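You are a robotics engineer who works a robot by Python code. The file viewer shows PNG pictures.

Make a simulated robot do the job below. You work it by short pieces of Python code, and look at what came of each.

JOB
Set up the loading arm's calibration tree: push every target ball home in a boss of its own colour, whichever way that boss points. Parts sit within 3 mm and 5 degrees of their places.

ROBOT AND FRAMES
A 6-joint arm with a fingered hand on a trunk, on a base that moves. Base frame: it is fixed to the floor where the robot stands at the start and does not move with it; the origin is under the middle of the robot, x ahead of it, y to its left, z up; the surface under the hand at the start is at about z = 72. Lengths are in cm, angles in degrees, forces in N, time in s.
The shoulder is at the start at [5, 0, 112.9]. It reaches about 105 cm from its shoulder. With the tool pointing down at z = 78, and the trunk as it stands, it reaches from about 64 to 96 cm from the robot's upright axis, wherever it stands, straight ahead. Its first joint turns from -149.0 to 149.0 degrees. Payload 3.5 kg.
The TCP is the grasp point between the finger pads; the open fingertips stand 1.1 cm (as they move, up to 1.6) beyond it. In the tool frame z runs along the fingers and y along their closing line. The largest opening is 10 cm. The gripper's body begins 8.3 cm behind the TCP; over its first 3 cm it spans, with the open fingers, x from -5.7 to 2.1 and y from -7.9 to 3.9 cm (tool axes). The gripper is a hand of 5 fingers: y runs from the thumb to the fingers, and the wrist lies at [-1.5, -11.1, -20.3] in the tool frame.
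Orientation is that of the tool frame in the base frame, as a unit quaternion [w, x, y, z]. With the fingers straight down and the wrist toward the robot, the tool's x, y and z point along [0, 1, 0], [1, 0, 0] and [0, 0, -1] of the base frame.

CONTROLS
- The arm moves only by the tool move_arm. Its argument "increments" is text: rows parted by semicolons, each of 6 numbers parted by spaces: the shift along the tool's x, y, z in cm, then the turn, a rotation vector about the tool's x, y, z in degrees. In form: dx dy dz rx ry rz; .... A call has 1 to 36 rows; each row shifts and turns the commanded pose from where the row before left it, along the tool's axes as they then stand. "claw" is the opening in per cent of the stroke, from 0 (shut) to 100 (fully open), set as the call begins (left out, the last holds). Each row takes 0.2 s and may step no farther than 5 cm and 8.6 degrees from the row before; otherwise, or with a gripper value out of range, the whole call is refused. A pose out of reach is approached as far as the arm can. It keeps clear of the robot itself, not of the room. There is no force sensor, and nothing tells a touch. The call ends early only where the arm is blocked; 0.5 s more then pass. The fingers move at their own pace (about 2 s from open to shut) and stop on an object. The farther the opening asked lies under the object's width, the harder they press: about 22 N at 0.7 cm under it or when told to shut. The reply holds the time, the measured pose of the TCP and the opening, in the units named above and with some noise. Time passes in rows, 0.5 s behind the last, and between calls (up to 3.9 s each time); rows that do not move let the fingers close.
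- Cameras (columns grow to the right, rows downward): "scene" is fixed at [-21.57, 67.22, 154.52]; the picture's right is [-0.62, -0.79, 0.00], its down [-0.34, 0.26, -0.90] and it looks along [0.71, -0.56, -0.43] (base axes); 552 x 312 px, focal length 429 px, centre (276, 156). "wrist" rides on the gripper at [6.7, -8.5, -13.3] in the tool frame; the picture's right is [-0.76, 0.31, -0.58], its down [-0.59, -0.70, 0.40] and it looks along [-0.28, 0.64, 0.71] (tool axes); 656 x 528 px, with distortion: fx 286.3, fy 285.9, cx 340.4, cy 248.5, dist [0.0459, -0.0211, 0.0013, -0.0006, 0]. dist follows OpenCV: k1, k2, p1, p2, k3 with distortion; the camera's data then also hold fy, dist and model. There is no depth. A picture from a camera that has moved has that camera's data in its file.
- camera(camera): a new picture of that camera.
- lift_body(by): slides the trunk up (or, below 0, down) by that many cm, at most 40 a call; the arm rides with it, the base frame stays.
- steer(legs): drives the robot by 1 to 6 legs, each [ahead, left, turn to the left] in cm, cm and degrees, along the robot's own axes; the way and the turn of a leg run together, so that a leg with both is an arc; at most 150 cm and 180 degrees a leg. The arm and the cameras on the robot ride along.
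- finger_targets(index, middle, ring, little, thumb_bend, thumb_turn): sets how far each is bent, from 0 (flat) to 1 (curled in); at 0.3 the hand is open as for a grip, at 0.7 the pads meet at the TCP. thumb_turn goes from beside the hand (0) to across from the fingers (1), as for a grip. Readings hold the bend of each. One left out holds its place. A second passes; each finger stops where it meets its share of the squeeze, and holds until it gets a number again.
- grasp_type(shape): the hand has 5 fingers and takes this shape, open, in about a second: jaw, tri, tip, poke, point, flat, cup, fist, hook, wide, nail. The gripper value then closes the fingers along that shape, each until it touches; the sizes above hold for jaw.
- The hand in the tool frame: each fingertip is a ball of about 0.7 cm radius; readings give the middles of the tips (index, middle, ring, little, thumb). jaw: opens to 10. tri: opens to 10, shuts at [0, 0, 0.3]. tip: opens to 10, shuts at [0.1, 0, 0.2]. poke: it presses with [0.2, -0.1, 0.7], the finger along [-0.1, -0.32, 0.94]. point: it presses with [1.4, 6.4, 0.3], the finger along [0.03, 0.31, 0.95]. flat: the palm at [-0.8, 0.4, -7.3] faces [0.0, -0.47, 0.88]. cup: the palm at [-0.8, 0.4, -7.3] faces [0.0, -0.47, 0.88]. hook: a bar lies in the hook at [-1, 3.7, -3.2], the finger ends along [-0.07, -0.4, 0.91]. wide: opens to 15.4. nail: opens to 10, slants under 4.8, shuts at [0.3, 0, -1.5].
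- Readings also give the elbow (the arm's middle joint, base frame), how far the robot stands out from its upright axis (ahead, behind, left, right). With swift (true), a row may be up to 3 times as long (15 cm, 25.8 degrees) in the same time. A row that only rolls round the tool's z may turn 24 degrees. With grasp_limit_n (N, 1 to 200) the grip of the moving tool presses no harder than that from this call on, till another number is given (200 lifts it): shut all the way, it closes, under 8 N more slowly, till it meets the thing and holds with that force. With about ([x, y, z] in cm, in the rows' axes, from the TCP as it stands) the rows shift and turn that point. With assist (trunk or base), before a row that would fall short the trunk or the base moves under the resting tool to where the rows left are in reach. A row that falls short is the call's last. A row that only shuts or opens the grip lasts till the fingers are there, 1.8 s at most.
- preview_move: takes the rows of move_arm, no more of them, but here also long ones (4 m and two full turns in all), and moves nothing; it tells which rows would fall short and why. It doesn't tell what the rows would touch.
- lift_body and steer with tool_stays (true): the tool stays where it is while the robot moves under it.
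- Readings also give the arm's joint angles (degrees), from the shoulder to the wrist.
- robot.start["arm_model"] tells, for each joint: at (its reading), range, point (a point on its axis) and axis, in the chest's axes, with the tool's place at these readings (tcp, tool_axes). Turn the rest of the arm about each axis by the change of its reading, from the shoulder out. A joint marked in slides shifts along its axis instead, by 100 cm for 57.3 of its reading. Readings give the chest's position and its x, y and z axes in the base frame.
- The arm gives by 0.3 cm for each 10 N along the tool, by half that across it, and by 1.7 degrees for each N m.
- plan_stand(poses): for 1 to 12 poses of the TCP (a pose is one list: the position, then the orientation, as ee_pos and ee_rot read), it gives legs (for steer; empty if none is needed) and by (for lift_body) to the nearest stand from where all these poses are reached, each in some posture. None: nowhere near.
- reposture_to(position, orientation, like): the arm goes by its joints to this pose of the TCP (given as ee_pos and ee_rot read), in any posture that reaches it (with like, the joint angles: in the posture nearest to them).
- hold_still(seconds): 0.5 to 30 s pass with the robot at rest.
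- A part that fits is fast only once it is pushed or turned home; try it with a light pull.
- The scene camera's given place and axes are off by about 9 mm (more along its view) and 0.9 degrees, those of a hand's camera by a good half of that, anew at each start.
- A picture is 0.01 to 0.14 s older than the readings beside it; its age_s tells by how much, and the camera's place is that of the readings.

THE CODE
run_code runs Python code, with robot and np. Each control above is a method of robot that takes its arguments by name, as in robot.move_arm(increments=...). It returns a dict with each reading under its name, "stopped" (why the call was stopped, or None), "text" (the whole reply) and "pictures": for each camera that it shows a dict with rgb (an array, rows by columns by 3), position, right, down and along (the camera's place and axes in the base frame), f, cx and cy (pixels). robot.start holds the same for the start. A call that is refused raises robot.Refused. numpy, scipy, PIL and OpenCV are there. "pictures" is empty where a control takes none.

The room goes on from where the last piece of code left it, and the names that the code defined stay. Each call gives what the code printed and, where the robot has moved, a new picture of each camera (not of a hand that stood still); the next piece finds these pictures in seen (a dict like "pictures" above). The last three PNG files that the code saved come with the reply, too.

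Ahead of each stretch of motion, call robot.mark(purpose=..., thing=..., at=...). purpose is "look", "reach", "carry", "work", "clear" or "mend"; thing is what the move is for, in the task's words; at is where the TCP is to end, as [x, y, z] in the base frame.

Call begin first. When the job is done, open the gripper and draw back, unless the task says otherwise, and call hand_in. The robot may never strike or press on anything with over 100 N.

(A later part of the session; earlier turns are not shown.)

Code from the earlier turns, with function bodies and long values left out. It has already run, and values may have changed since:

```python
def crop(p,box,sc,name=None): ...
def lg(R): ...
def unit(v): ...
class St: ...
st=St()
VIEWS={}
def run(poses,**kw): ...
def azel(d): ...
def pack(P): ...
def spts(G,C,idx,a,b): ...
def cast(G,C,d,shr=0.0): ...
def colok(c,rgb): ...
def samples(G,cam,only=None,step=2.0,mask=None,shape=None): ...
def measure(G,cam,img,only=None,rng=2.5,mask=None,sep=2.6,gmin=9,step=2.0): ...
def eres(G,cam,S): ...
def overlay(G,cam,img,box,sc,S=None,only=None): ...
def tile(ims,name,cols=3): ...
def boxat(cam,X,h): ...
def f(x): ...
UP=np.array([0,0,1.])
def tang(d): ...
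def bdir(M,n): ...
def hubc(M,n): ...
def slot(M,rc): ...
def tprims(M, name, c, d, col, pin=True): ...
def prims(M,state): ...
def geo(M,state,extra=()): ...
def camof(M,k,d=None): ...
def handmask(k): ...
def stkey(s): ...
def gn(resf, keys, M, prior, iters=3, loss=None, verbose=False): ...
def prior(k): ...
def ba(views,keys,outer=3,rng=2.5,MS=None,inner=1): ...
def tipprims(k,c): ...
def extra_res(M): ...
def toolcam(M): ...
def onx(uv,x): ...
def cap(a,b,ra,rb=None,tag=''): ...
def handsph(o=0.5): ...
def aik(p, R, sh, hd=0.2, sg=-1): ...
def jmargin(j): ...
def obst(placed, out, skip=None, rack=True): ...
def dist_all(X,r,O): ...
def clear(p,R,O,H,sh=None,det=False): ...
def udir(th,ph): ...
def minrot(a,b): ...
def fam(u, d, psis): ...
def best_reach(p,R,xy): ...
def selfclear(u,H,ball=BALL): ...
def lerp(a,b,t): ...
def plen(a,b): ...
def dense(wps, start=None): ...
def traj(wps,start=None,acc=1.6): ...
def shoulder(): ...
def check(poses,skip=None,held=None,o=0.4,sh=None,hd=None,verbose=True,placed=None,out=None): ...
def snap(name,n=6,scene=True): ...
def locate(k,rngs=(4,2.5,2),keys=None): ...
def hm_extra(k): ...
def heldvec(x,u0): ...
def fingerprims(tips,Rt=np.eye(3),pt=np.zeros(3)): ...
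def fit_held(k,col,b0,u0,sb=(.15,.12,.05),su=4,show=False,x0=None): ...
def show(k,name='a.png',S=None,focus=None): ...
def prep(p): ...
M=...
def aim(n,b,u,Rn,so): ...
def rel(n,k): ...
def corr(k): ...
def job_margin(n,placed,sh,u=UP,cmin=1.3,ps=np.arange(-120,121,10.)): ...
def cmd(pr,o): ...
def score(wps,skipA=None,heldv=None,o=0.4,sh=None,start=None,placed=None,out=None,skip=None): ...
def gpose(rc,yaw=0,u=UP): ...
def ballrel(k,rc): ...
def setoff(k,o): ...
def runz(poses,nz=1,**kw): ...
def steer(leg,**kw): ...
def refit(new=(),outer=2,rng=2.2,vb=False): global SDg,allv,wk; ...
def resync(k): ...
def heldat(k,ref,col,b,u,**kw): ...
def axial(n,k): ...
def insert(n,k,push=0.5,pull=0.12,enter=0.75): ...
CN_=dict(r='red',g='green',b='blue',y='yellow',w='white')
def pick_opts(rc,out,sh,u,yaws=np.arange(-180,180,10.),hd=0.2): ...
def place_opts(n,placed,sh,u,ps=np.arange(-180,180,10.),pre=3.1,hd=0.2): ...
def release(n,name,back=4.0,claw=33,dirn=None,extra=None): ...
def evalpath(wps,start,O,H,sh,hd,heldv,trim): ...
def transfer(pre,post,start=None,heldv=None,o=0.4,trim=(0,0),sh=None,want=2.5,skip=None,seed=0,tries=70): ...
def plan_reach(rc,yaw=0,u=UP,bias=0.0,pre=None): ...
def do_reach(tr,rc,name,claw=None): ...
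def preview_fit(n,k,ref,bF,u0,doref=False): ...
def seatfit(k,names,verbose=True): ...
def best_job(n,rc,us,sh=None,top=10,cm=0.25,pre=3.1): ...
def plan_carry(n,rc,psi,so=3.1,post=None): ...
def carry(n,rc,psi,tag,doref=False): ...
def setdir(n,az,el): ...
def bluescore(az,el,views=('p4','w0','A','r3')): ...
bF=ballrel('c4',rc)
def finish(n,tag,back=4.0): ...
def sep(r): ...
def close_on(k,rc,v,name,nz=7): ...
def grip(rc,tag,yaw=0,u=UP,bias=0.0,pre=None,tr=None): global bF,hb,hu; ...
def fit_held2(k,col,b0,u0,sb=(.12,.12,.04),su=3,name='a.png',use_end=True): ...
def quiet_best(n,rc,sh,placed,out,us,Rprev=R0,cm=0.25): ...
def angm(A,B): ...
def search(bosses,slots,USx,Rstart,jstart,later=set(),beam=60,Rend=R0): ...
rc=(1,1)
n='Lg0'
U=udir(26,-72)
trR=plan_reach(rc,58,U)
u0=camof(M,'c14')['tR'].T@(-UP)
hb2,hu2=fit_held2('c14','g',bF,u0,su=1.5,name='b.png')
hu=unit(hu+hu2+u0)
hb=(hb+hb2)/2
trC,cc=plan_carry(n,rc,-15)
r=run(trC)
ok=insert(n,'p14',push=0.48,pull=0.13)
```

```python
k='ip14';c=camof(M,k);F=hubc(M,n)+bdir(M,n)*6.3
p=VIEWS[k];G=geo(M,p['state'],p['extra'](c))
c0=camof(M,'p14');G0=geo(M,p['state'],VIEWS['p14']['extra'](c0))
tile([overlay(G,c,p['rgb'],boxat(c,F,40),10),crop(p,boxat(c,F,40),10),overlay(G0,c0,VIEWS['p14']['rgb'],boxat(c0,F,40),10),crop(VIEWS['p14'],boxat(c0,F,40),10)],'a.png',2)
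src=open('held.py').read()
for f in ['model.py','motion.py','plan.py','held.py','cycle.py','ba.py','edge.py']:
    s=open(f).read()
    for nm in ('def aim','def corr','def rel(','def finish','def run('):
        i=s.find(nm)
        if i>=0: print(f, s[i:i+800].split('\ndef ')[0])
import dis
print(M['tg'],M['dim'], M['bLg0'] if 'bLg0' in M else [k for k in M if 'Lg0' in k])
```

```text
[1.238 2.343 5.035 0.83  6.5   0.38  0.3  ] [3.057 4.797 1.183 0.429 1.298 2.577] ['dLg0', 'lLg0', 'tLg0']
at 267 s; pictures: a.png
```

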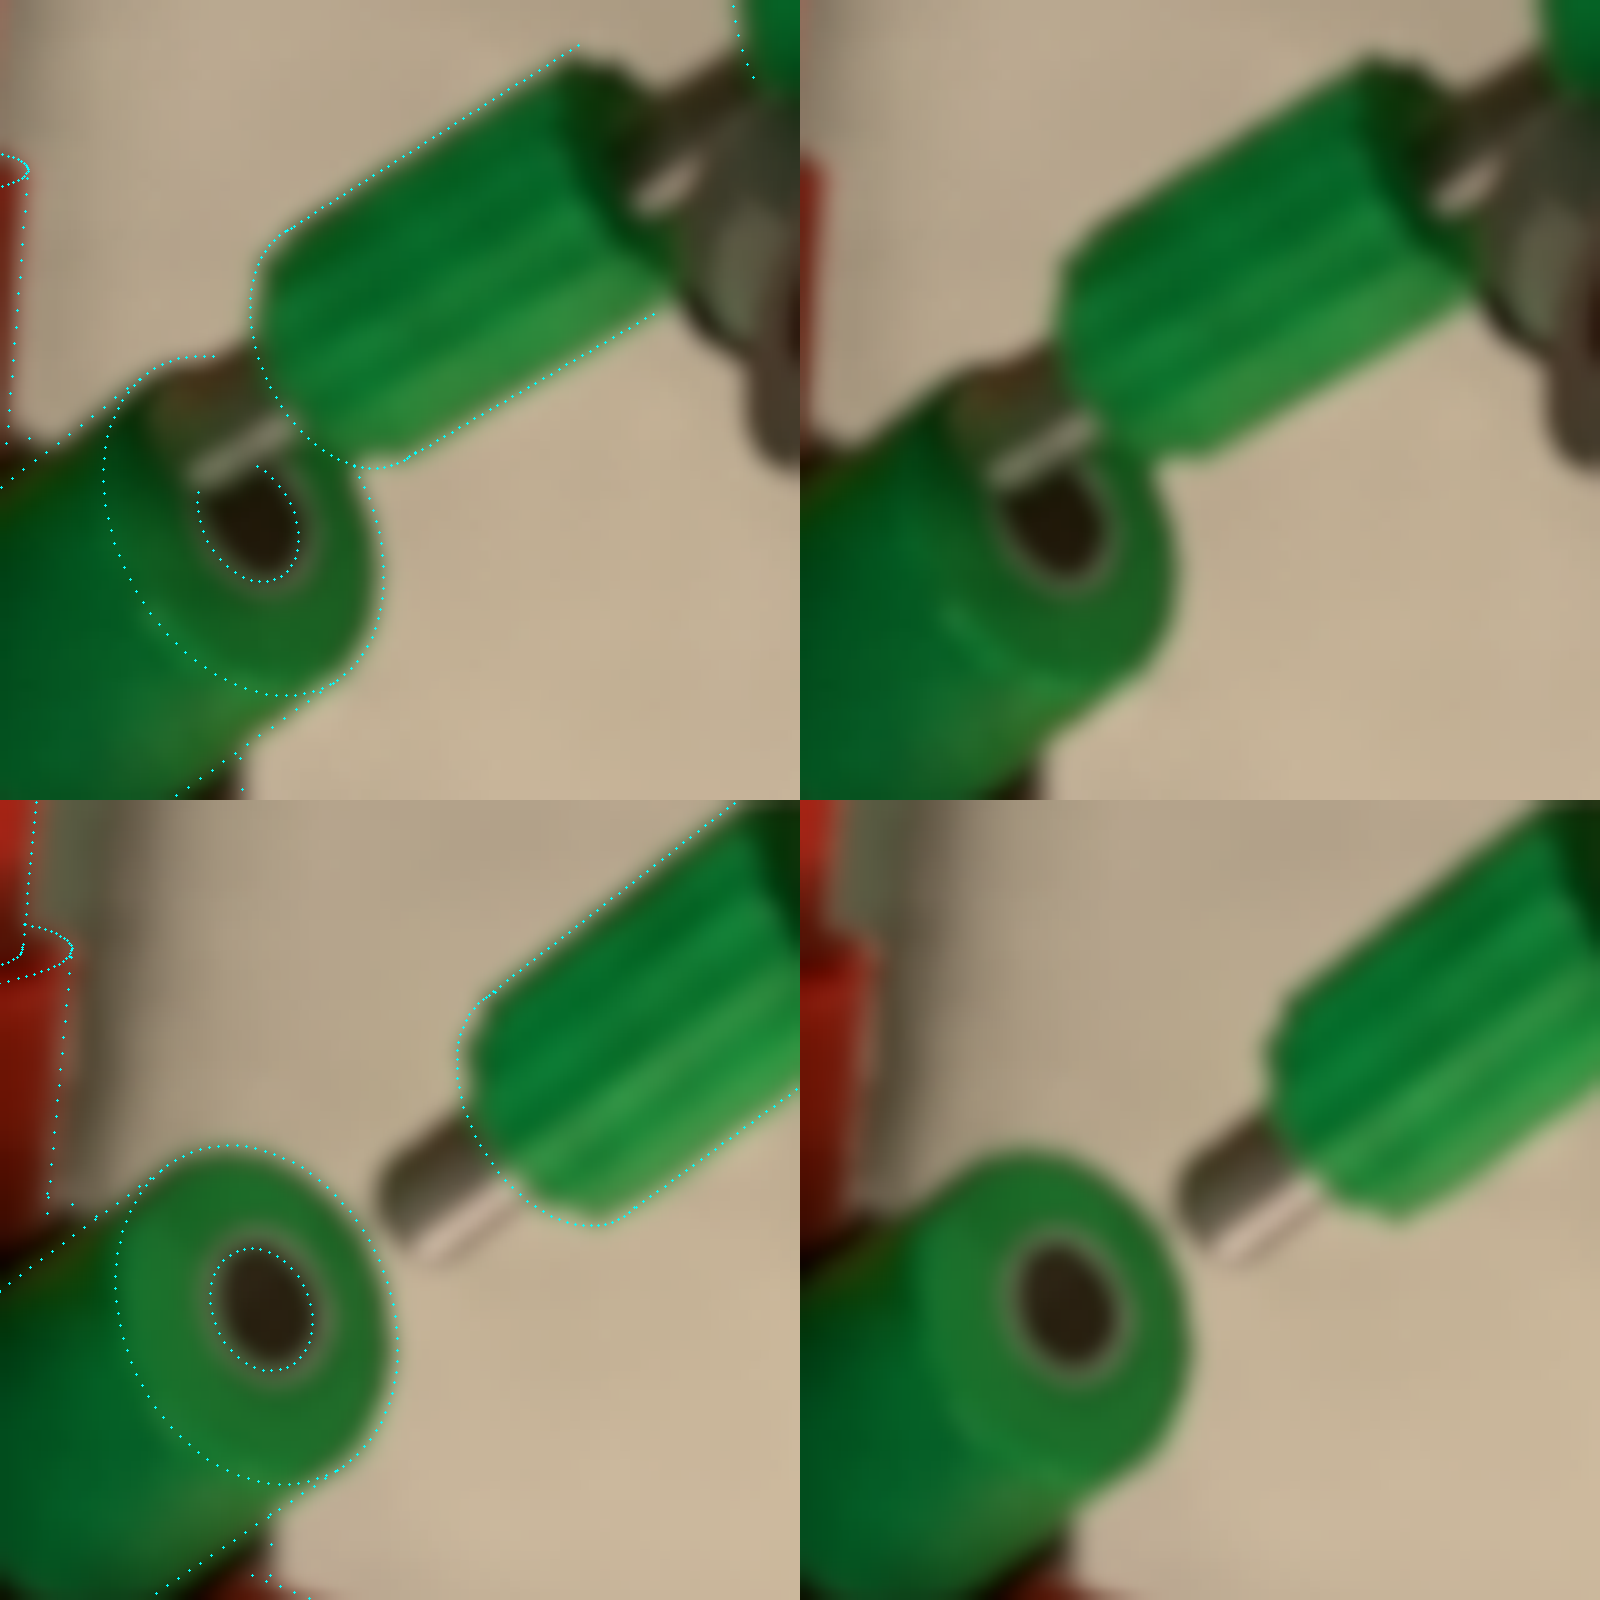

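```python
d=bdir(M,n);bi,ui,_=VIEWS['ip14']['held']
cf=corr('p14');Rn=camof(M,'ip14')['tR']
bq=np.array([0.16,0.14,0.10]);
pB,RB=cf(aim(n,bq,ui,Rn,1.47+0.8))
print(st.p,pB,lg(st.R.T@RB))
poses=[(st.p+d*0.6,st.R.copy()),(st.p+d*1.1,st.R.copy()),lerp((st.p+d*1.3,st.R),(pB,RB),0.6),(pB,RB)]
check(poses,skip=n,o=0)
robot.mark(purpose='mend',thing='green target ball',at=pB.tolist())
r=run(poses);print(r['fingertips'])
preview_fit(n,'q14','ip14',bF,u0)
b1,u1,_=VIEWS['q14']['held']
b2,u2=fit_held2('q14','g',b1,u1,su=3,name='b.png');rel(n,'q14')
```

```text
[88.528 33.806 99.645] [ 88.491  34.941 100.57 ] [ 3.769 -3.125 -2.189]
rows 4 clear [ 4.08 63.07 23.91] @ [0 0 0] held 9.0 @ 0 jm 12.5 @ 3 dj [1. 0. 0. 0. 2. 3. 1.] end [-30.  91.   0.  17. -48. -50. -13.]
t 268.1 pos [88.58, 34.89, 100.64] err [ 0.089 -0.051  0.07 ] rot err [-0.12 -0.2  -0.12] gap 1.4 j [-29.8, 91.1, 0.0, 16.7, -48.1, -50.3, -12.6] chest [-0.69, 2.7, 113.03] STOP: None
[[0.76, 1.58, 0.44], [-0.85, 1.46, 0.4], [-2.32, -1.85, -5.54], [-3.22, -1.65, -6.23], [-0.14, -1.59, 0.08]]
{'q14': (854, 0.29), 'x': (11, 0.35)}
v [-0.046  0.028  0.07  -0.053  0.117 -0.094] sd [0.003 0.003 0.008 0.012 0.014 0.016] true-cmd [ 0.163 -0.099  0.066] [-0.099  0.024  0.268]
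held ball [0.127 0.047 0.038] u [ 0.099 -0.423  0.901] tilt 4.4 sd [0.018 0.026 0.033 0.286 0.327] n [43 47 22] res [0.2, -0.29, 0.11] mad 0.37
{'q14': (859, 0.29), 'x': (11, 0.35)}
v [-0.045  0.028  0.069 -0.053  0.116 -0.094] sd [0.003 0.003 0.008 0.012 0.014 0.015] true-cmd [ 0.162 -0.098  0.067] [-0.1    0.023  0.268]
tip axial/lateral(tool) (np.float64(0.73), array([-0.6 , -0.33, -0.03]))  ball (np.float64(7.21), array([-0.12, -0.09, -0.02])) angle 4.8
held2 ball [0.121 0.055 0.051] u [ 0.107 -0.435  0.894] tilt 0.9 sd [0.018 0.025 0.033 0.608 0.568] off [-0.016 -0.018] e [-0.054] n 111 [ 0 14  3]
tip axial/lateral(tool) (np.float64(0.72), array([-0.56, -0.4 , -0.06]))  ball (np.float64(7.2), array([-0.12, -0.08, -0.01])) angle 4.8
at 268 s; pictures: scene, wrist, a.png, b.png
```

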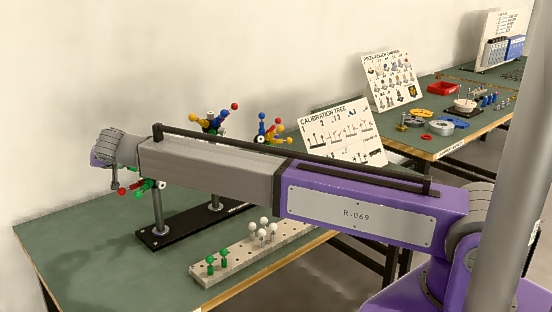

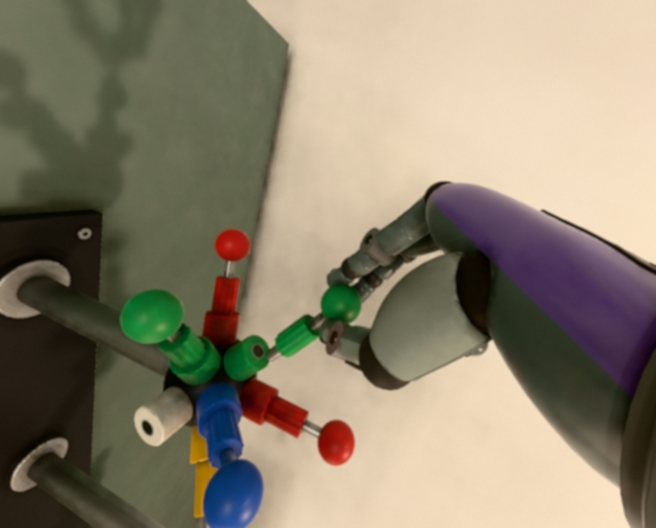

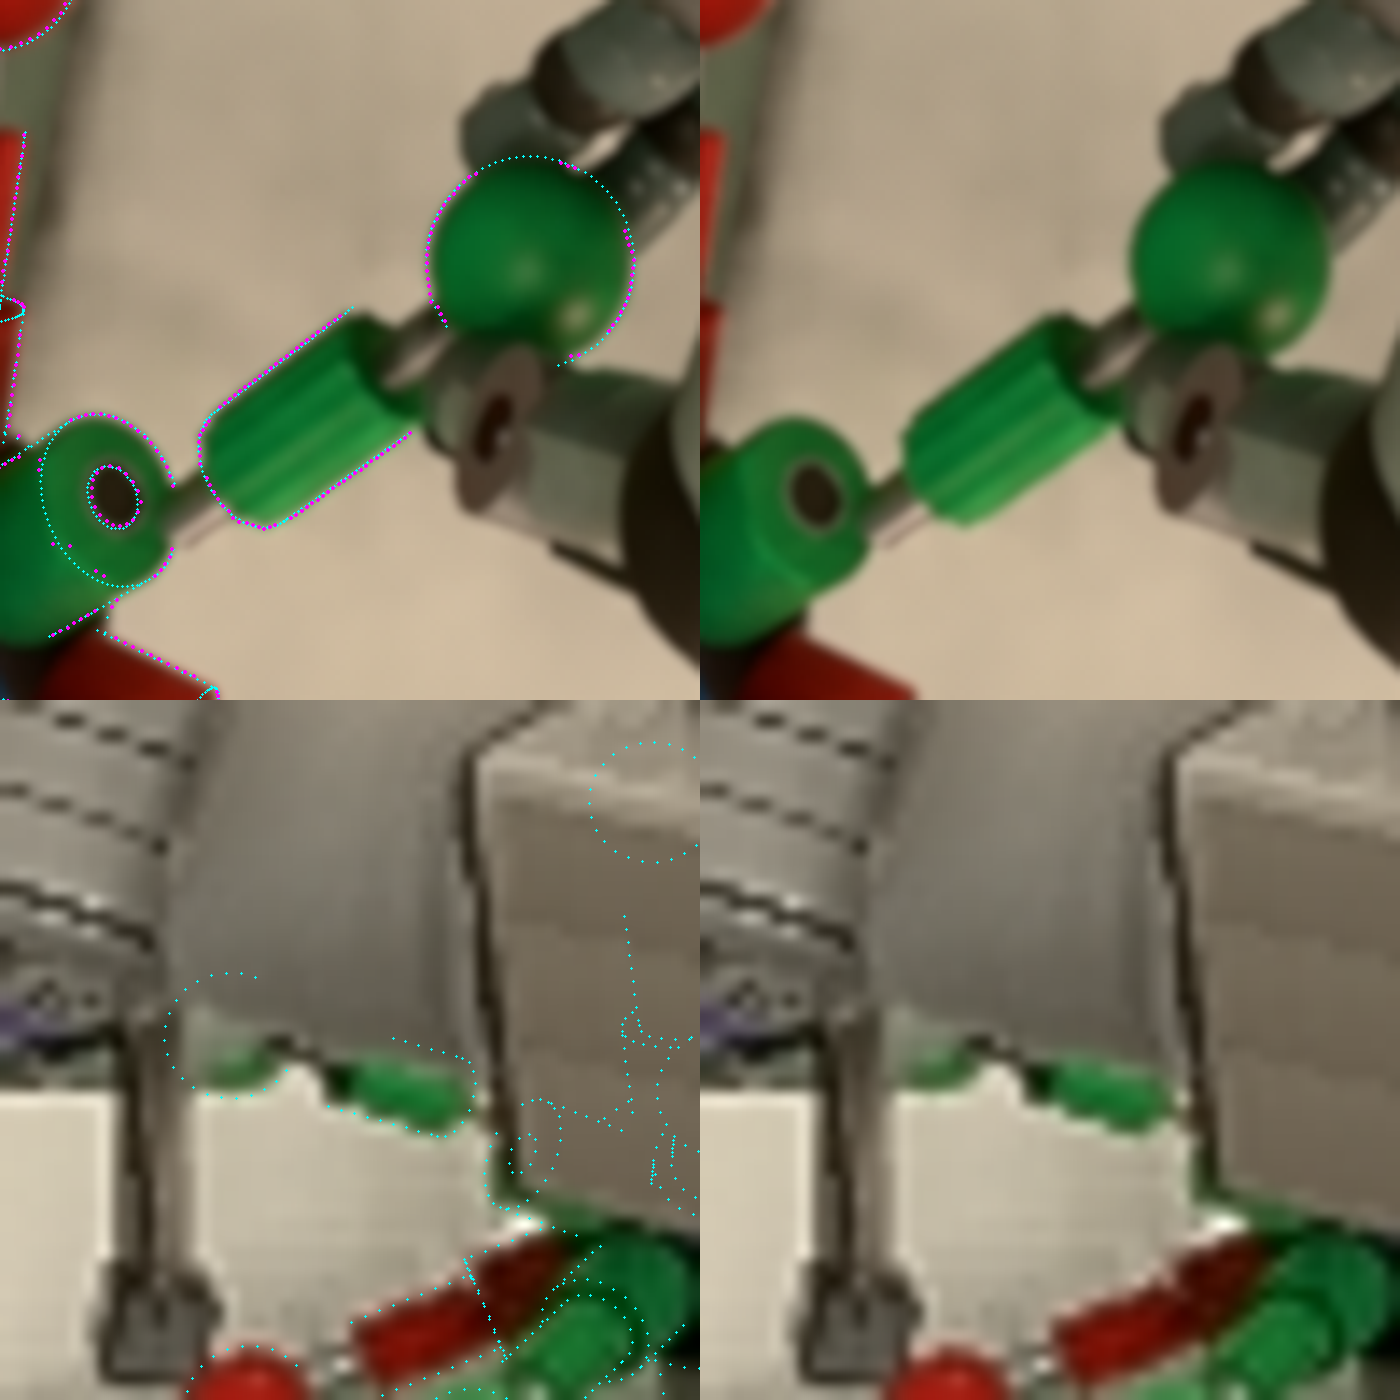

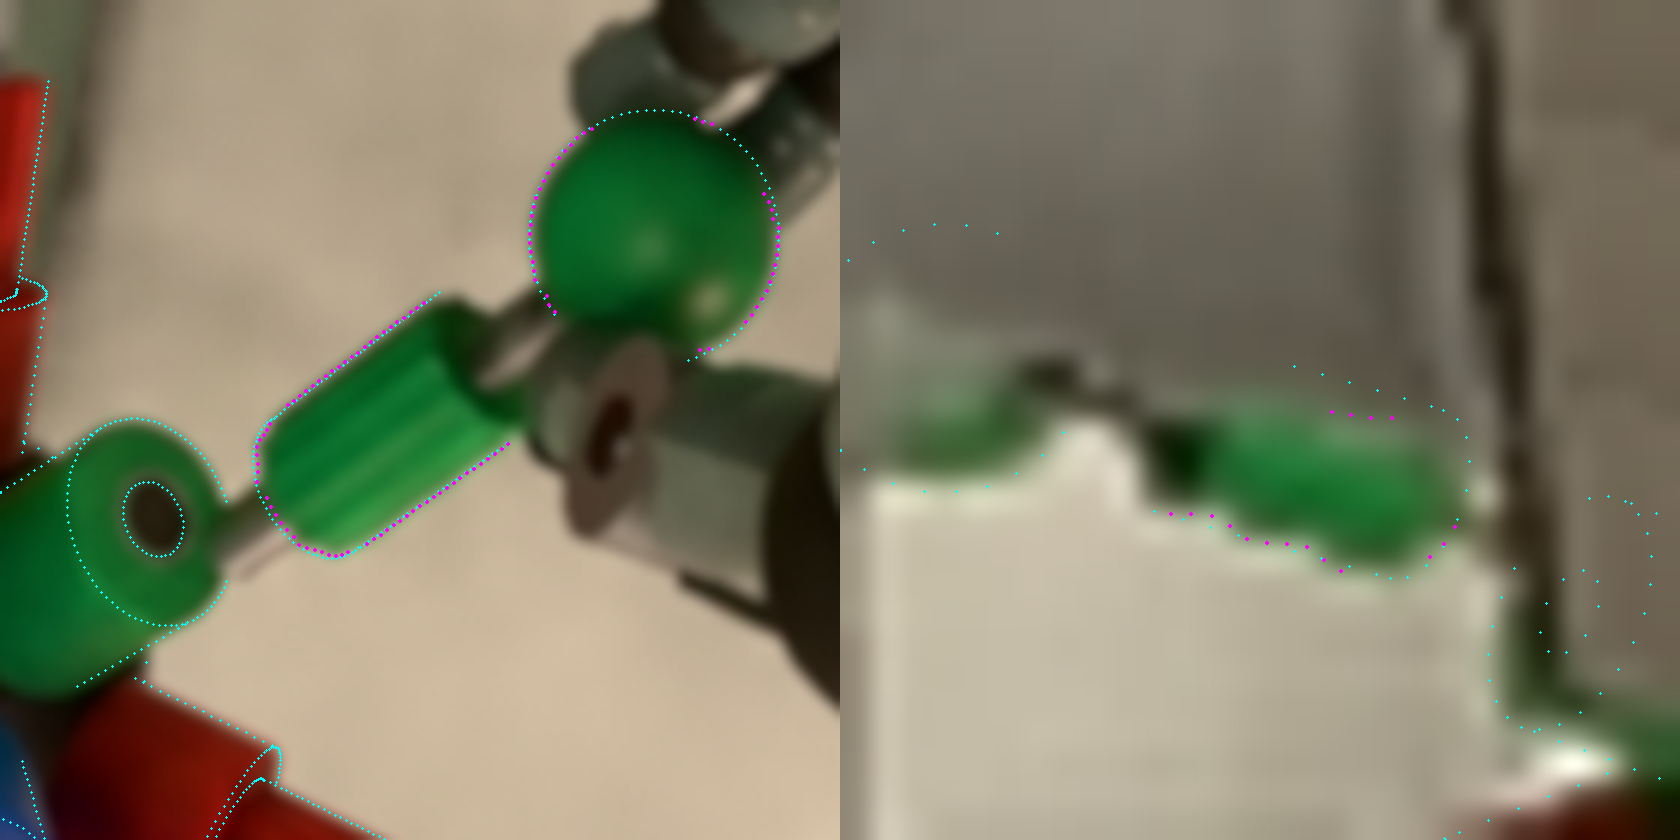

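```python
bq=(b1+b2)/2;uq=unit(u1+u2)
cf=corr('q14');Rn=camof(M,'q14')['tR']
pB,RB=cf(aim(n,bq,uq,Rn,1.47+0.42))
tr=traj([(pB+d*0.25,RB,0.9,0),(pB,RB,0.4,0)]);check(tr,skip=n,o=0)
robot.mark(purpose='mend',thing='green target ball',at=pB.tolist())
r=run(tr);print(r['fingertips'])
preview_fit(n,'s14','q14',bF,u0)
b1,u1,_=VIEWS['s14']['held']
b2,u2=fit_held2('s14','g',b1,u1,su=1.5,name='b.png');rel(n,'s14')
```

```text
rows 4 clear [ 4.64 63.43 24.14] @ [3 3 3] held 9.0 @ 0 jm 13.1 @ 0 dj [0. 0. 0. 0. 1. 1. 0.] end [-29.  91.   0.  16. -45. -48. -11.]
t 269.4 pos [88.62, 34.79, 100.35] err [ 0.091 -0.012  0.071] rot err [-0.25 -0.15 -0.04] gap 1.4 j [-28.9, 91.2, 0.0, 16.2, -44.6, -47.7, -11.5] chest [-0.68, 2.7, 113.03] STOP: None
[[0.81, 1.55, 0.36], [-0.85, 1.46, 0.4], [-2.32, -1.85, -5.54], [-3.22, -1.65, -6.23], [-0.14, -1.59, 0.08]]
{'s14': (837, 0.31), 'x': (11, 0.35)}
v [-0.006  0.024  0.098 -0.015  0.174 -0.039] sd [0.004 0.003 0.008 0.013 0.014 0.015] true-cmd [ 0.16  -0.061  0.014] [ 0.091 -0.058  0.259]
held ball [0.117 0.053 0.049] u [ 0.1   -0.425  0.9  ] tilt 0.8 sd [0.018 0.026 0.033 0.284 0.322] n [46 48 23] res [0.12, -0.31, 0.12] mad 0.36
{'s14': (837, 0.31), 'x': (11, 0.35)}
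v [-0.006  0.025  0.099 -0.015  0.174 -0.039] sd [0.004 0.003 0.008 0.013 0.014 0.015] true-cmd [ 0.16  -0.061  0.014] [ 0.091 -0.058  0.258]
tip axial/lateral(tool) (np.float64(0.42), array([0.05, 0.07, 0.03]))  ball (np.float64(6.92), array([0.05, 0.03, 0.01])) angle 0.4
held2 ball [0.116 0.052 0.052] u [ 0.105 -0.433  0.895] tilt 0.6 sd [0.017 0.025 0.032 0.542 0.51 ] off [ 0.11 -0.09] e [-0.045] n 114 [ 1 17  7]
tip axial/lateral(tool) (np.float64(0.42), array([ 0.08,  0.02, -0.  ]))  ball (np.float64(6.92), array([0.05, 0.03, 0.01])) angle 0.3
at 269 s; pictures: scene, wrist, a.png, b.png
```

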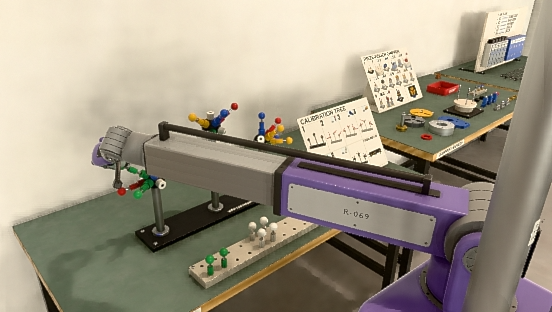

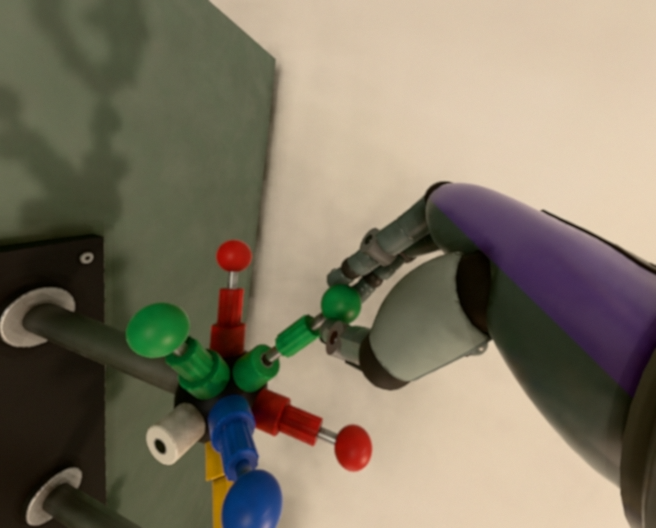

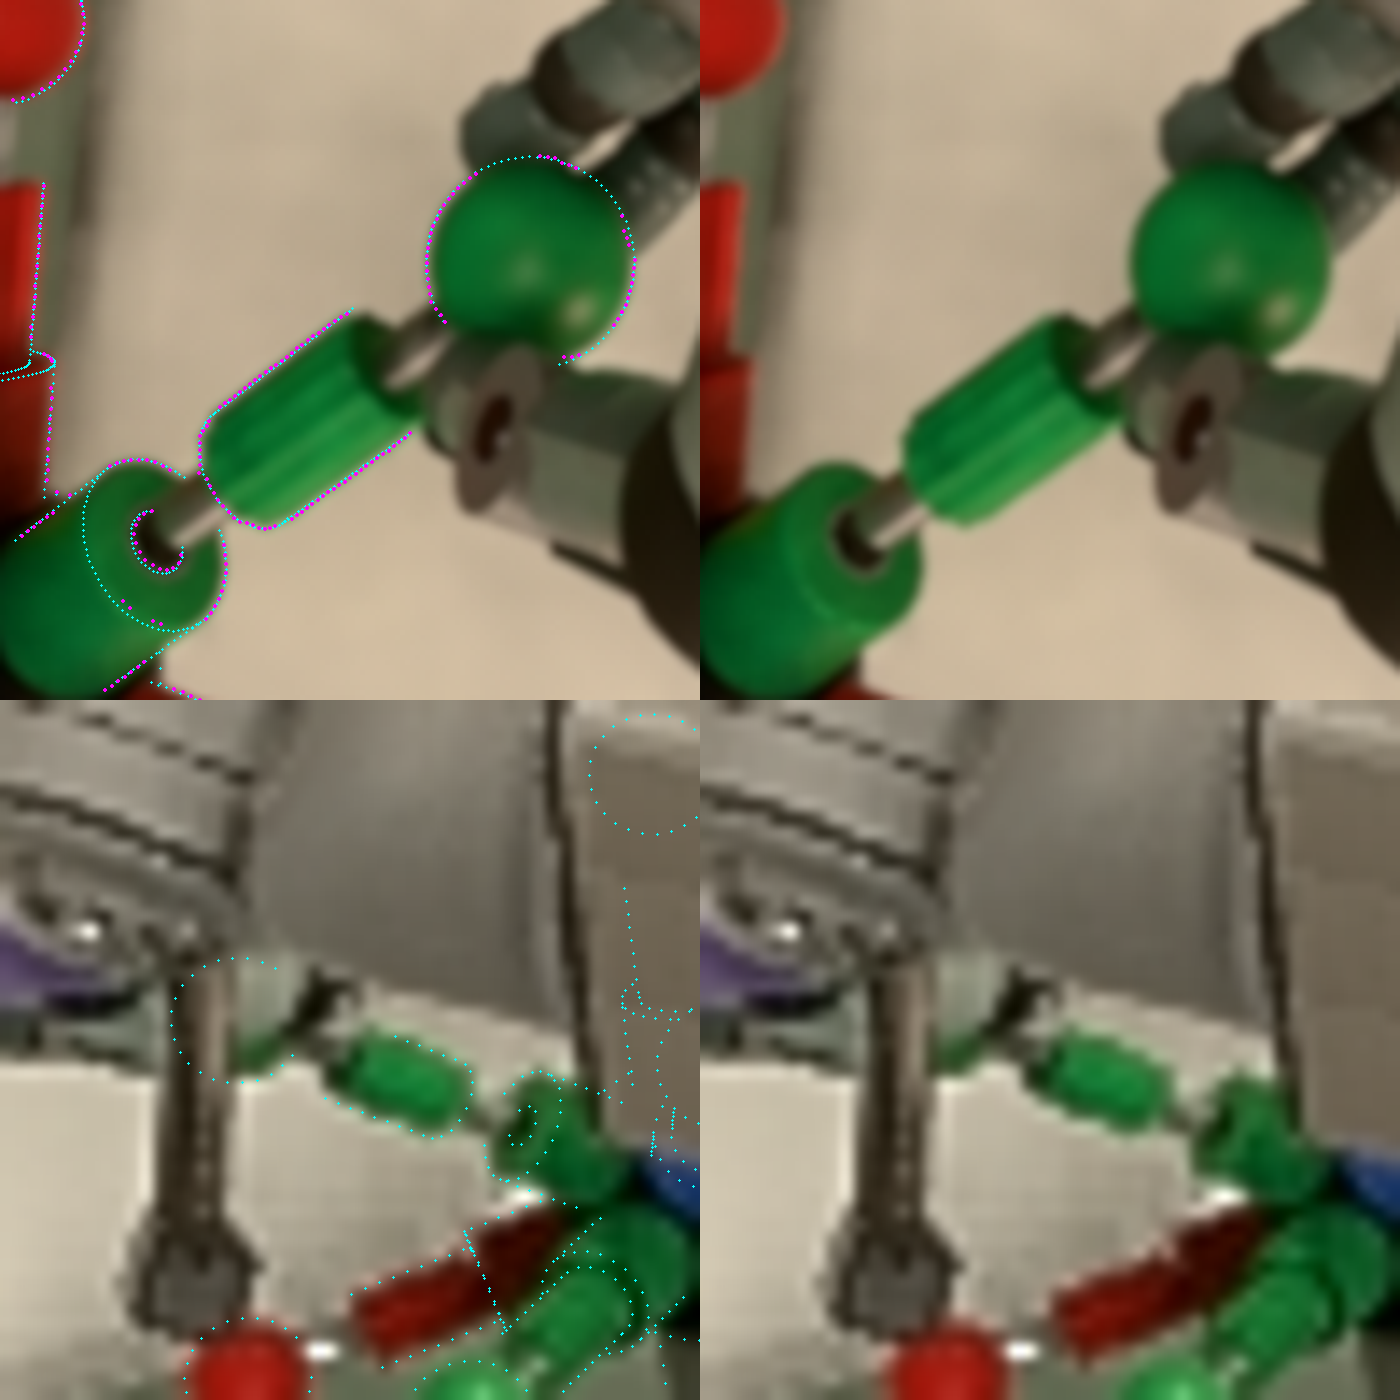

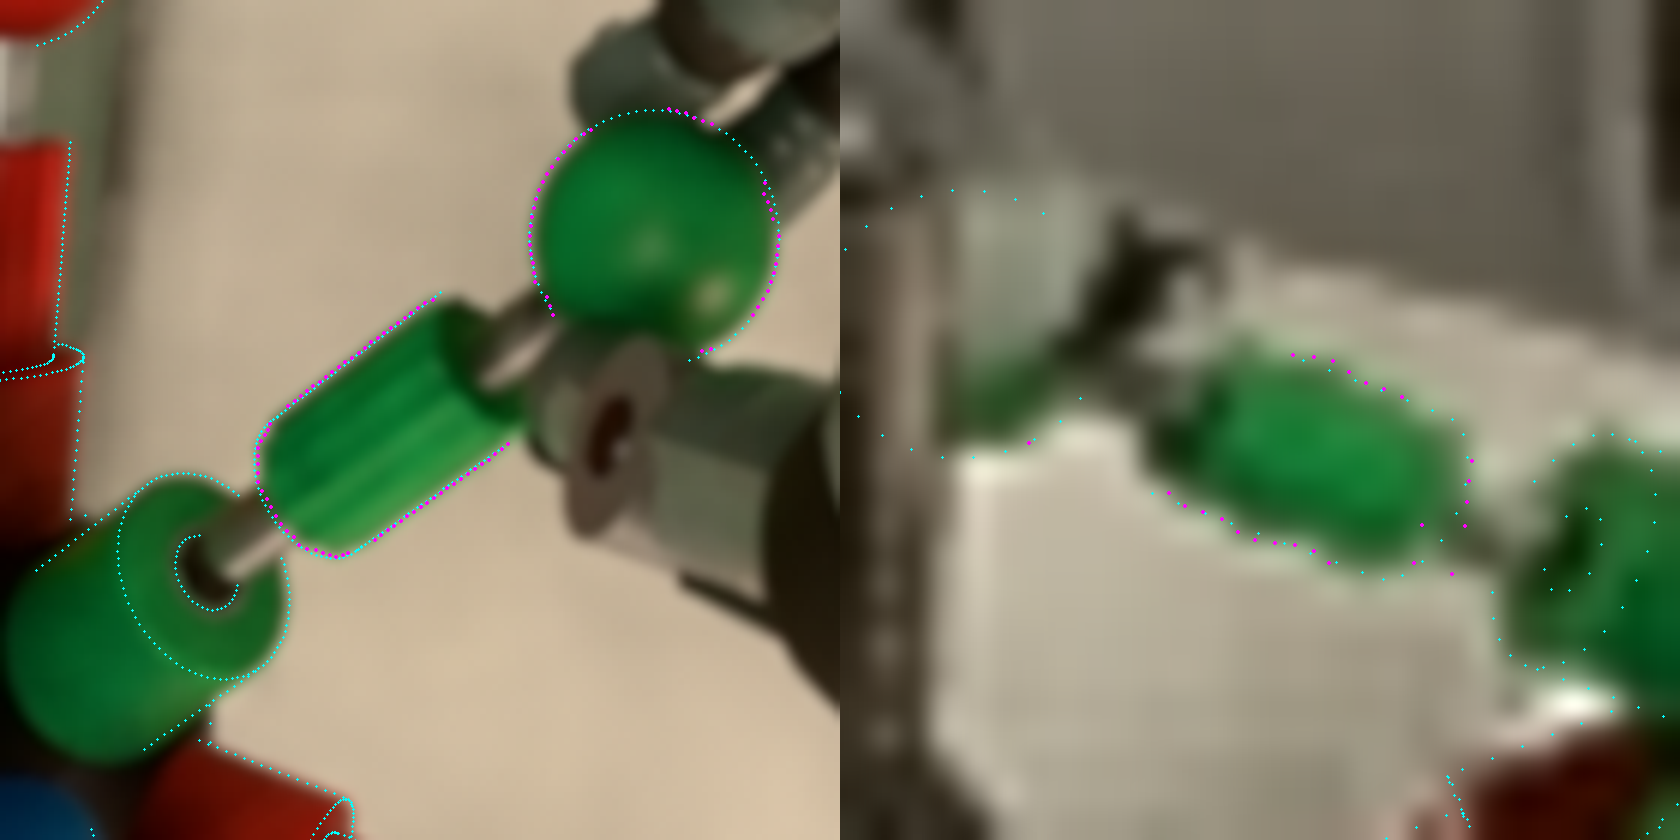

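```python
def insert(n,k,push=0.5,pull=0.12,enter=0.9,v=0.45,bias=np.zeros(3)):
    b,u,col=VIEWS[k]['held'];cf=corr(k);Rn=camof(M,k)['tR'];d=bdir(M,n);A=lambda so:cf(aim(n,b+bias,u,Rn,so));so0=axial(n,k)[0]
    e0=np.array(st.last['ee_pos'])-st.p
    robot.mark(purpose='work',thing=CN_[col]+' target ball',at=A(0)[0].tolist())
    r=run(traj([(*A(min(2.4,so0-0.08)),0.8,0),(*A(enter),v,0)]));give=(np.array(r['ee_pos'])-st.p-e0)@d
    snap('i'+k,4,False);heldat('i'+k,k,col,b,u,sb=(.1,.1,.2),su=2);rel(n,'i'+k);ax,lat=axial(n,'i'+k);print('give %.2f standoff %.2f lat %.2f'%(give,ax,lat))
    if r['stopped'] or give>0.3 or ax>enter+0.27 or lat>0.35: print('NOT ENTERED');return False
    ex=ax-enter
    r=run([A(enter-0.45),A(0.0-ex),A(-push*.6-ex),A(-push-ex),A(-push-ex),A(-push-ex),A(-0.15-ex),A(pull-ex)])
    snap('h'+k,6);c,S_=heldat('h'+k,'i'+k,col,b,u,sb=(.1,.1,.25),su=0.5);ax,lat=axial(n,'h'+k);print('SEAT standoff %.2f lat %.2f'%(ax,lat),'tips',r['fingertips'])
    show('h'+k,S=S_)
    return ax<0.1
VIEWS['s14']['held']=((b1+b2)/2,unit(u1+u2),'g')
ok=insert(n,'s14',push=0.5,pull=0.13,v=0.3,bias=np.array([0.03,0.025,0.01]));print(ok)
```

```text
t 271.1 pos [88.6, 33.97, 99.79] err [ 0.036 -0.     0.041] rot err [-0.02 -0.17  0.29] gap 1.39 j [-28.5, 90.8, 0.0, 16.0, -45.0, -47.4, -11.1] chest [-0.67, 2.7, 113.03] STOP: None
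{'is14': (844, 0.33), 'x': (11, 0.35)}
v [-0.023  0.073  0.084 -0.044  0.21  -0.083] sd [0.003 0.002 0.007 0.012 0.013 0.015] true-cmd [ 0.143 -0.019  0.005] [ 0.157 -0.139 -0.079]
held ball [0.124 0.058 0.078] u [ 0.089 -0.41   0.908] tilt 1.4 sd [0.027 0.037 0.054 0.429 0.424] n [42 43 19] res [0.12, -0.31, 0.2] mad 0.39
tip axial/lateral(tool) (np.float64(-0.56), array([-0.06,  0.09,  0.05]))  ball (np.float64(5.94), array([ 0.01, -0.01, -0.01])) angle 1.2
give -0.01 standoff 0.91 lat 0.02
t 273.0 pos [88.66, 33.3, 99.29] err [ 0.055 -0.055  0.024] rot err [ 0.04 -0.01  0.32] gap 1.41 j [-28.1, 90.5, 0.0, 15.9, -44.8, -46.8, -11.3] chest [-0.69, 2.71, 113.02] STOP: None
{'hs14': (871, 0.35), 'x': (11, 0.35)}
v [ 0.014  0.018  0.045 -0.111  0.087 -0.165] sd [0.003 0.002 0.006 0.011 0.013 0.015] true-cmd [ 0.085 -0.066 -0.015] [ 0.16  -0.08  -0.044]
held ball [ 0.192 -0.022  0.018] u [ 0.113 -0.442  0.89 ] tilt 1.1 sd [0.025 0.031 0.05  0.325 0.315] n [47 36 18] res [0.23, -0.07, -1.05] mad 0.34
SEAT standoff 0.10 lat 0.19 tips [[0.81, 1.49, 0.41], [-0.75, 1.43, 0.43], [-2.32, -1.85, -5.54], [-3.22, -1.65, -6.23], [0.1, -1.59, 0.3]]
True
at 273 s; pictures: scene, wrist, a.png
```

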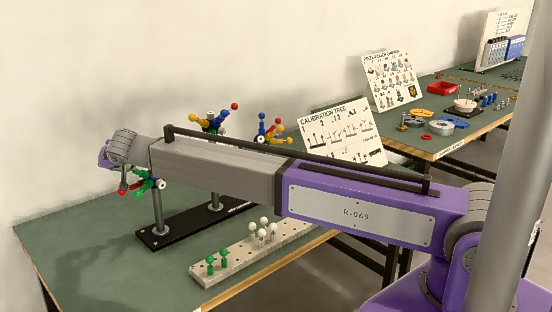

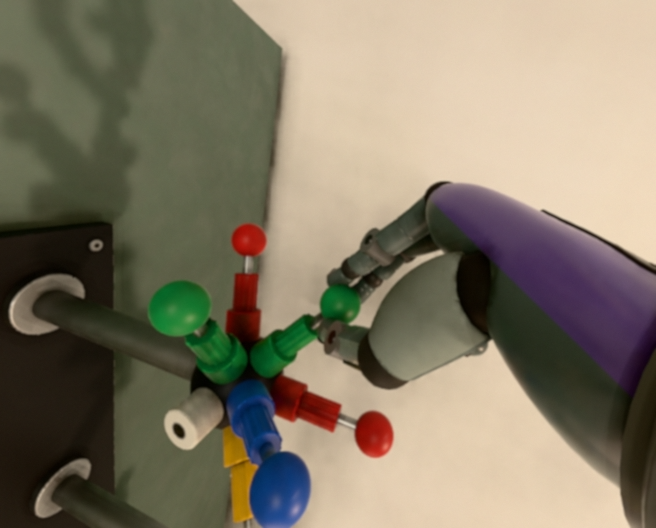

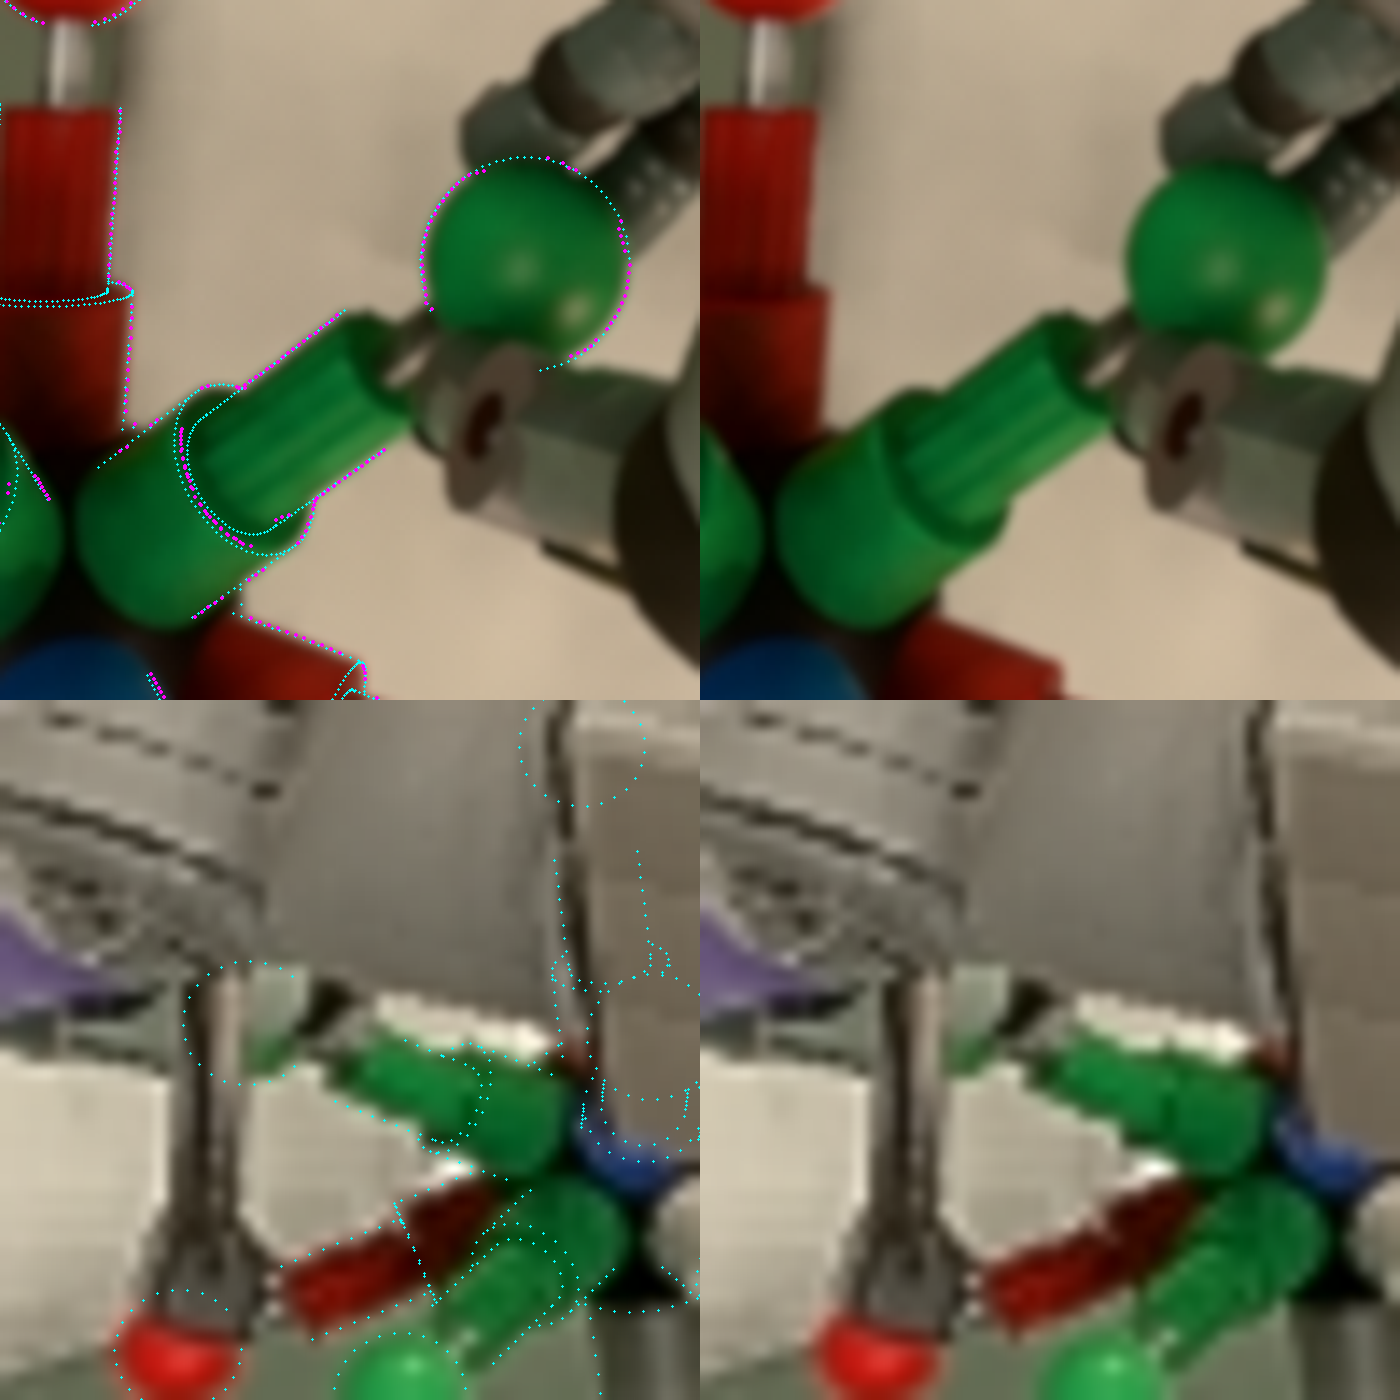

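```python
def seat_held(k,n):
    p=VIEWS[k];c=camof(M,k);old=p['extra'],p['state']
    p['extra']=lambda c,t=p['tips']:fingerprims(t,c['tR'],c['tp']);p['state']={'in':set(old[1]['in'])|{n},'out':old[1]['out']}
    o=seatfit(k,[n]);p['extra'],p['state']=old;return o
seat_held('hs14','Lg0')
for k_,n_ in (('hp13','Lg1'),('hp12','Ry1'),('hp11','Ry0'),('hp10','My')): seat_held(k_,n_)
for k_ in ('s14','is14','hs14'):
    c=camof(M,k_);b=VIEWS[k_]['held'][0];print(k_,project(c,(c['tp']+c['tR']@b)[None]) if 'project' in globals() else b)
```

```text
seat Lg0 axial 0.00 lateral 0.01 sd 0.05 n 25
seat Lg1 axial 0.02 lateral 0.02 sd 0.11 n 21
seat Ry1 axial 0.01 lateral 0.03 sd 0.03 n 33
seat Ry0 axial -0.04 lateral 0.02 sd 0.10 n 25
seat My axial 0.02 lateral 0.04 sd 0.09 n 25
s14 [0.117 0.052 0.051]
is14 [0.124 0.058 0.078]
hs14 [ 0.192 -0.022  0.018]
at 273 s; pictures: none, as the robot has not moved
```

```python
dd=unit(-st.R[:,2]+0.6*bdir(M,n));print(dd)
release(n,'r14',dirn=dd);seatfit('r14_s',[n])
jn=aik(st.p[None],st.R[None],shoulder())[0]
USs=[(0,0)]+[(12,p) for p in range(-180,180,45)]
Bg=search(['Mg','Rg'],[(0,0),(0,1)],USs,st.R,jn)
Bg=search(['Mg','Rg'],[(0,0),(0,1)],[(0,0)],st.R,jn)
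```

```text
[-0.323  0.705  0.631]
rows 3 clear [ 3.57 63.23 23.86] @ [0 0 0] held 9.0 @ 0 jm 15.6 @ 2 dj [1. 1. 0. 0. 0. 1. 0.] end [-31.  92.   0.  16. -45. -50. -11.]
t 275.4 pos [87.28, 36.07, 101.79] err [-0.031 -0.105 -0.   ] rot err [ 0.04 -0.01  0.32] gap 3.25 j [-30.4, 92.3, 0.0, 16.0, -45.3, -49.9, -10.7] chest [-0.69, 2.7, 113.03] STOP: None
[[0.85, 2.27, 0.42], [-0.78, 2.28, 0.32], [-2.31, -1.73, -3.94], [-3.29, -1.62, -4.97], [0.01, -2.5, 0.33]]
{'r14': (872, 0.28), 'x': (11, 0.35)}
v [ 0.03   0.06  -0.006 -0.04   0.089 -0.119] sd [0.004 0.003 0.008 0.012 0.014 0.016] true-cmd [ 0.    -0.05  -0.022] [ 0.155 -0.075 -0.129]
seat Lg0 axial 0.01 lateral 0.01 sd 0.04 n 81
seat Lg0 axial -0.02 lateral 0.00 sd 0.14 n 16
9.3
   ((0, 0), 'Rg', (12, 135), 40, 1.5, 27, -10, 3.5, 19, 4.4)
   ((0, 1), 'Mg', (0, 0), 60, 3.9, 23, -130, 3.8, 16, 4.8)
9.5
   ((0, 0), 'Rg', (12, 135), 40, 1.5, 27, -10, 3.5, 19, 4.4)
   ((0, 1), 'Mg', (12, -135), 50, 3.6, 19, -100, 3.5, 15, 5.1)
9.7
   ((0, 0), 'Mg', (12, 45), 10, 2.6, 18, 10, 3.5, 17, 4.4)
   ((0, 1), 'Rg', (0, 0), -40, 3.9, 16, 80, 3.8, 20, 5.4)
9.8
   ((0, 0), 'Mg', (0, 0), -20, 1.6, 13, 40, 3.8, 14, 4.3)
   ((0, 1), 'Rg', (0, 0), -40, 3.9, 16, 80, 3.8, 20, 5.5)
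10.2
   ((0, 0), 'Rg', (0, 0), 30, 2.0, 11, -100, 3.8, 16, 4.4)
   ((0, 1), 'Mg', (0, 0), -30, 3.9, 12, 40, 3.8, 14, 5.8)
at 275 s; pictures: scene, wrist, a.png
```

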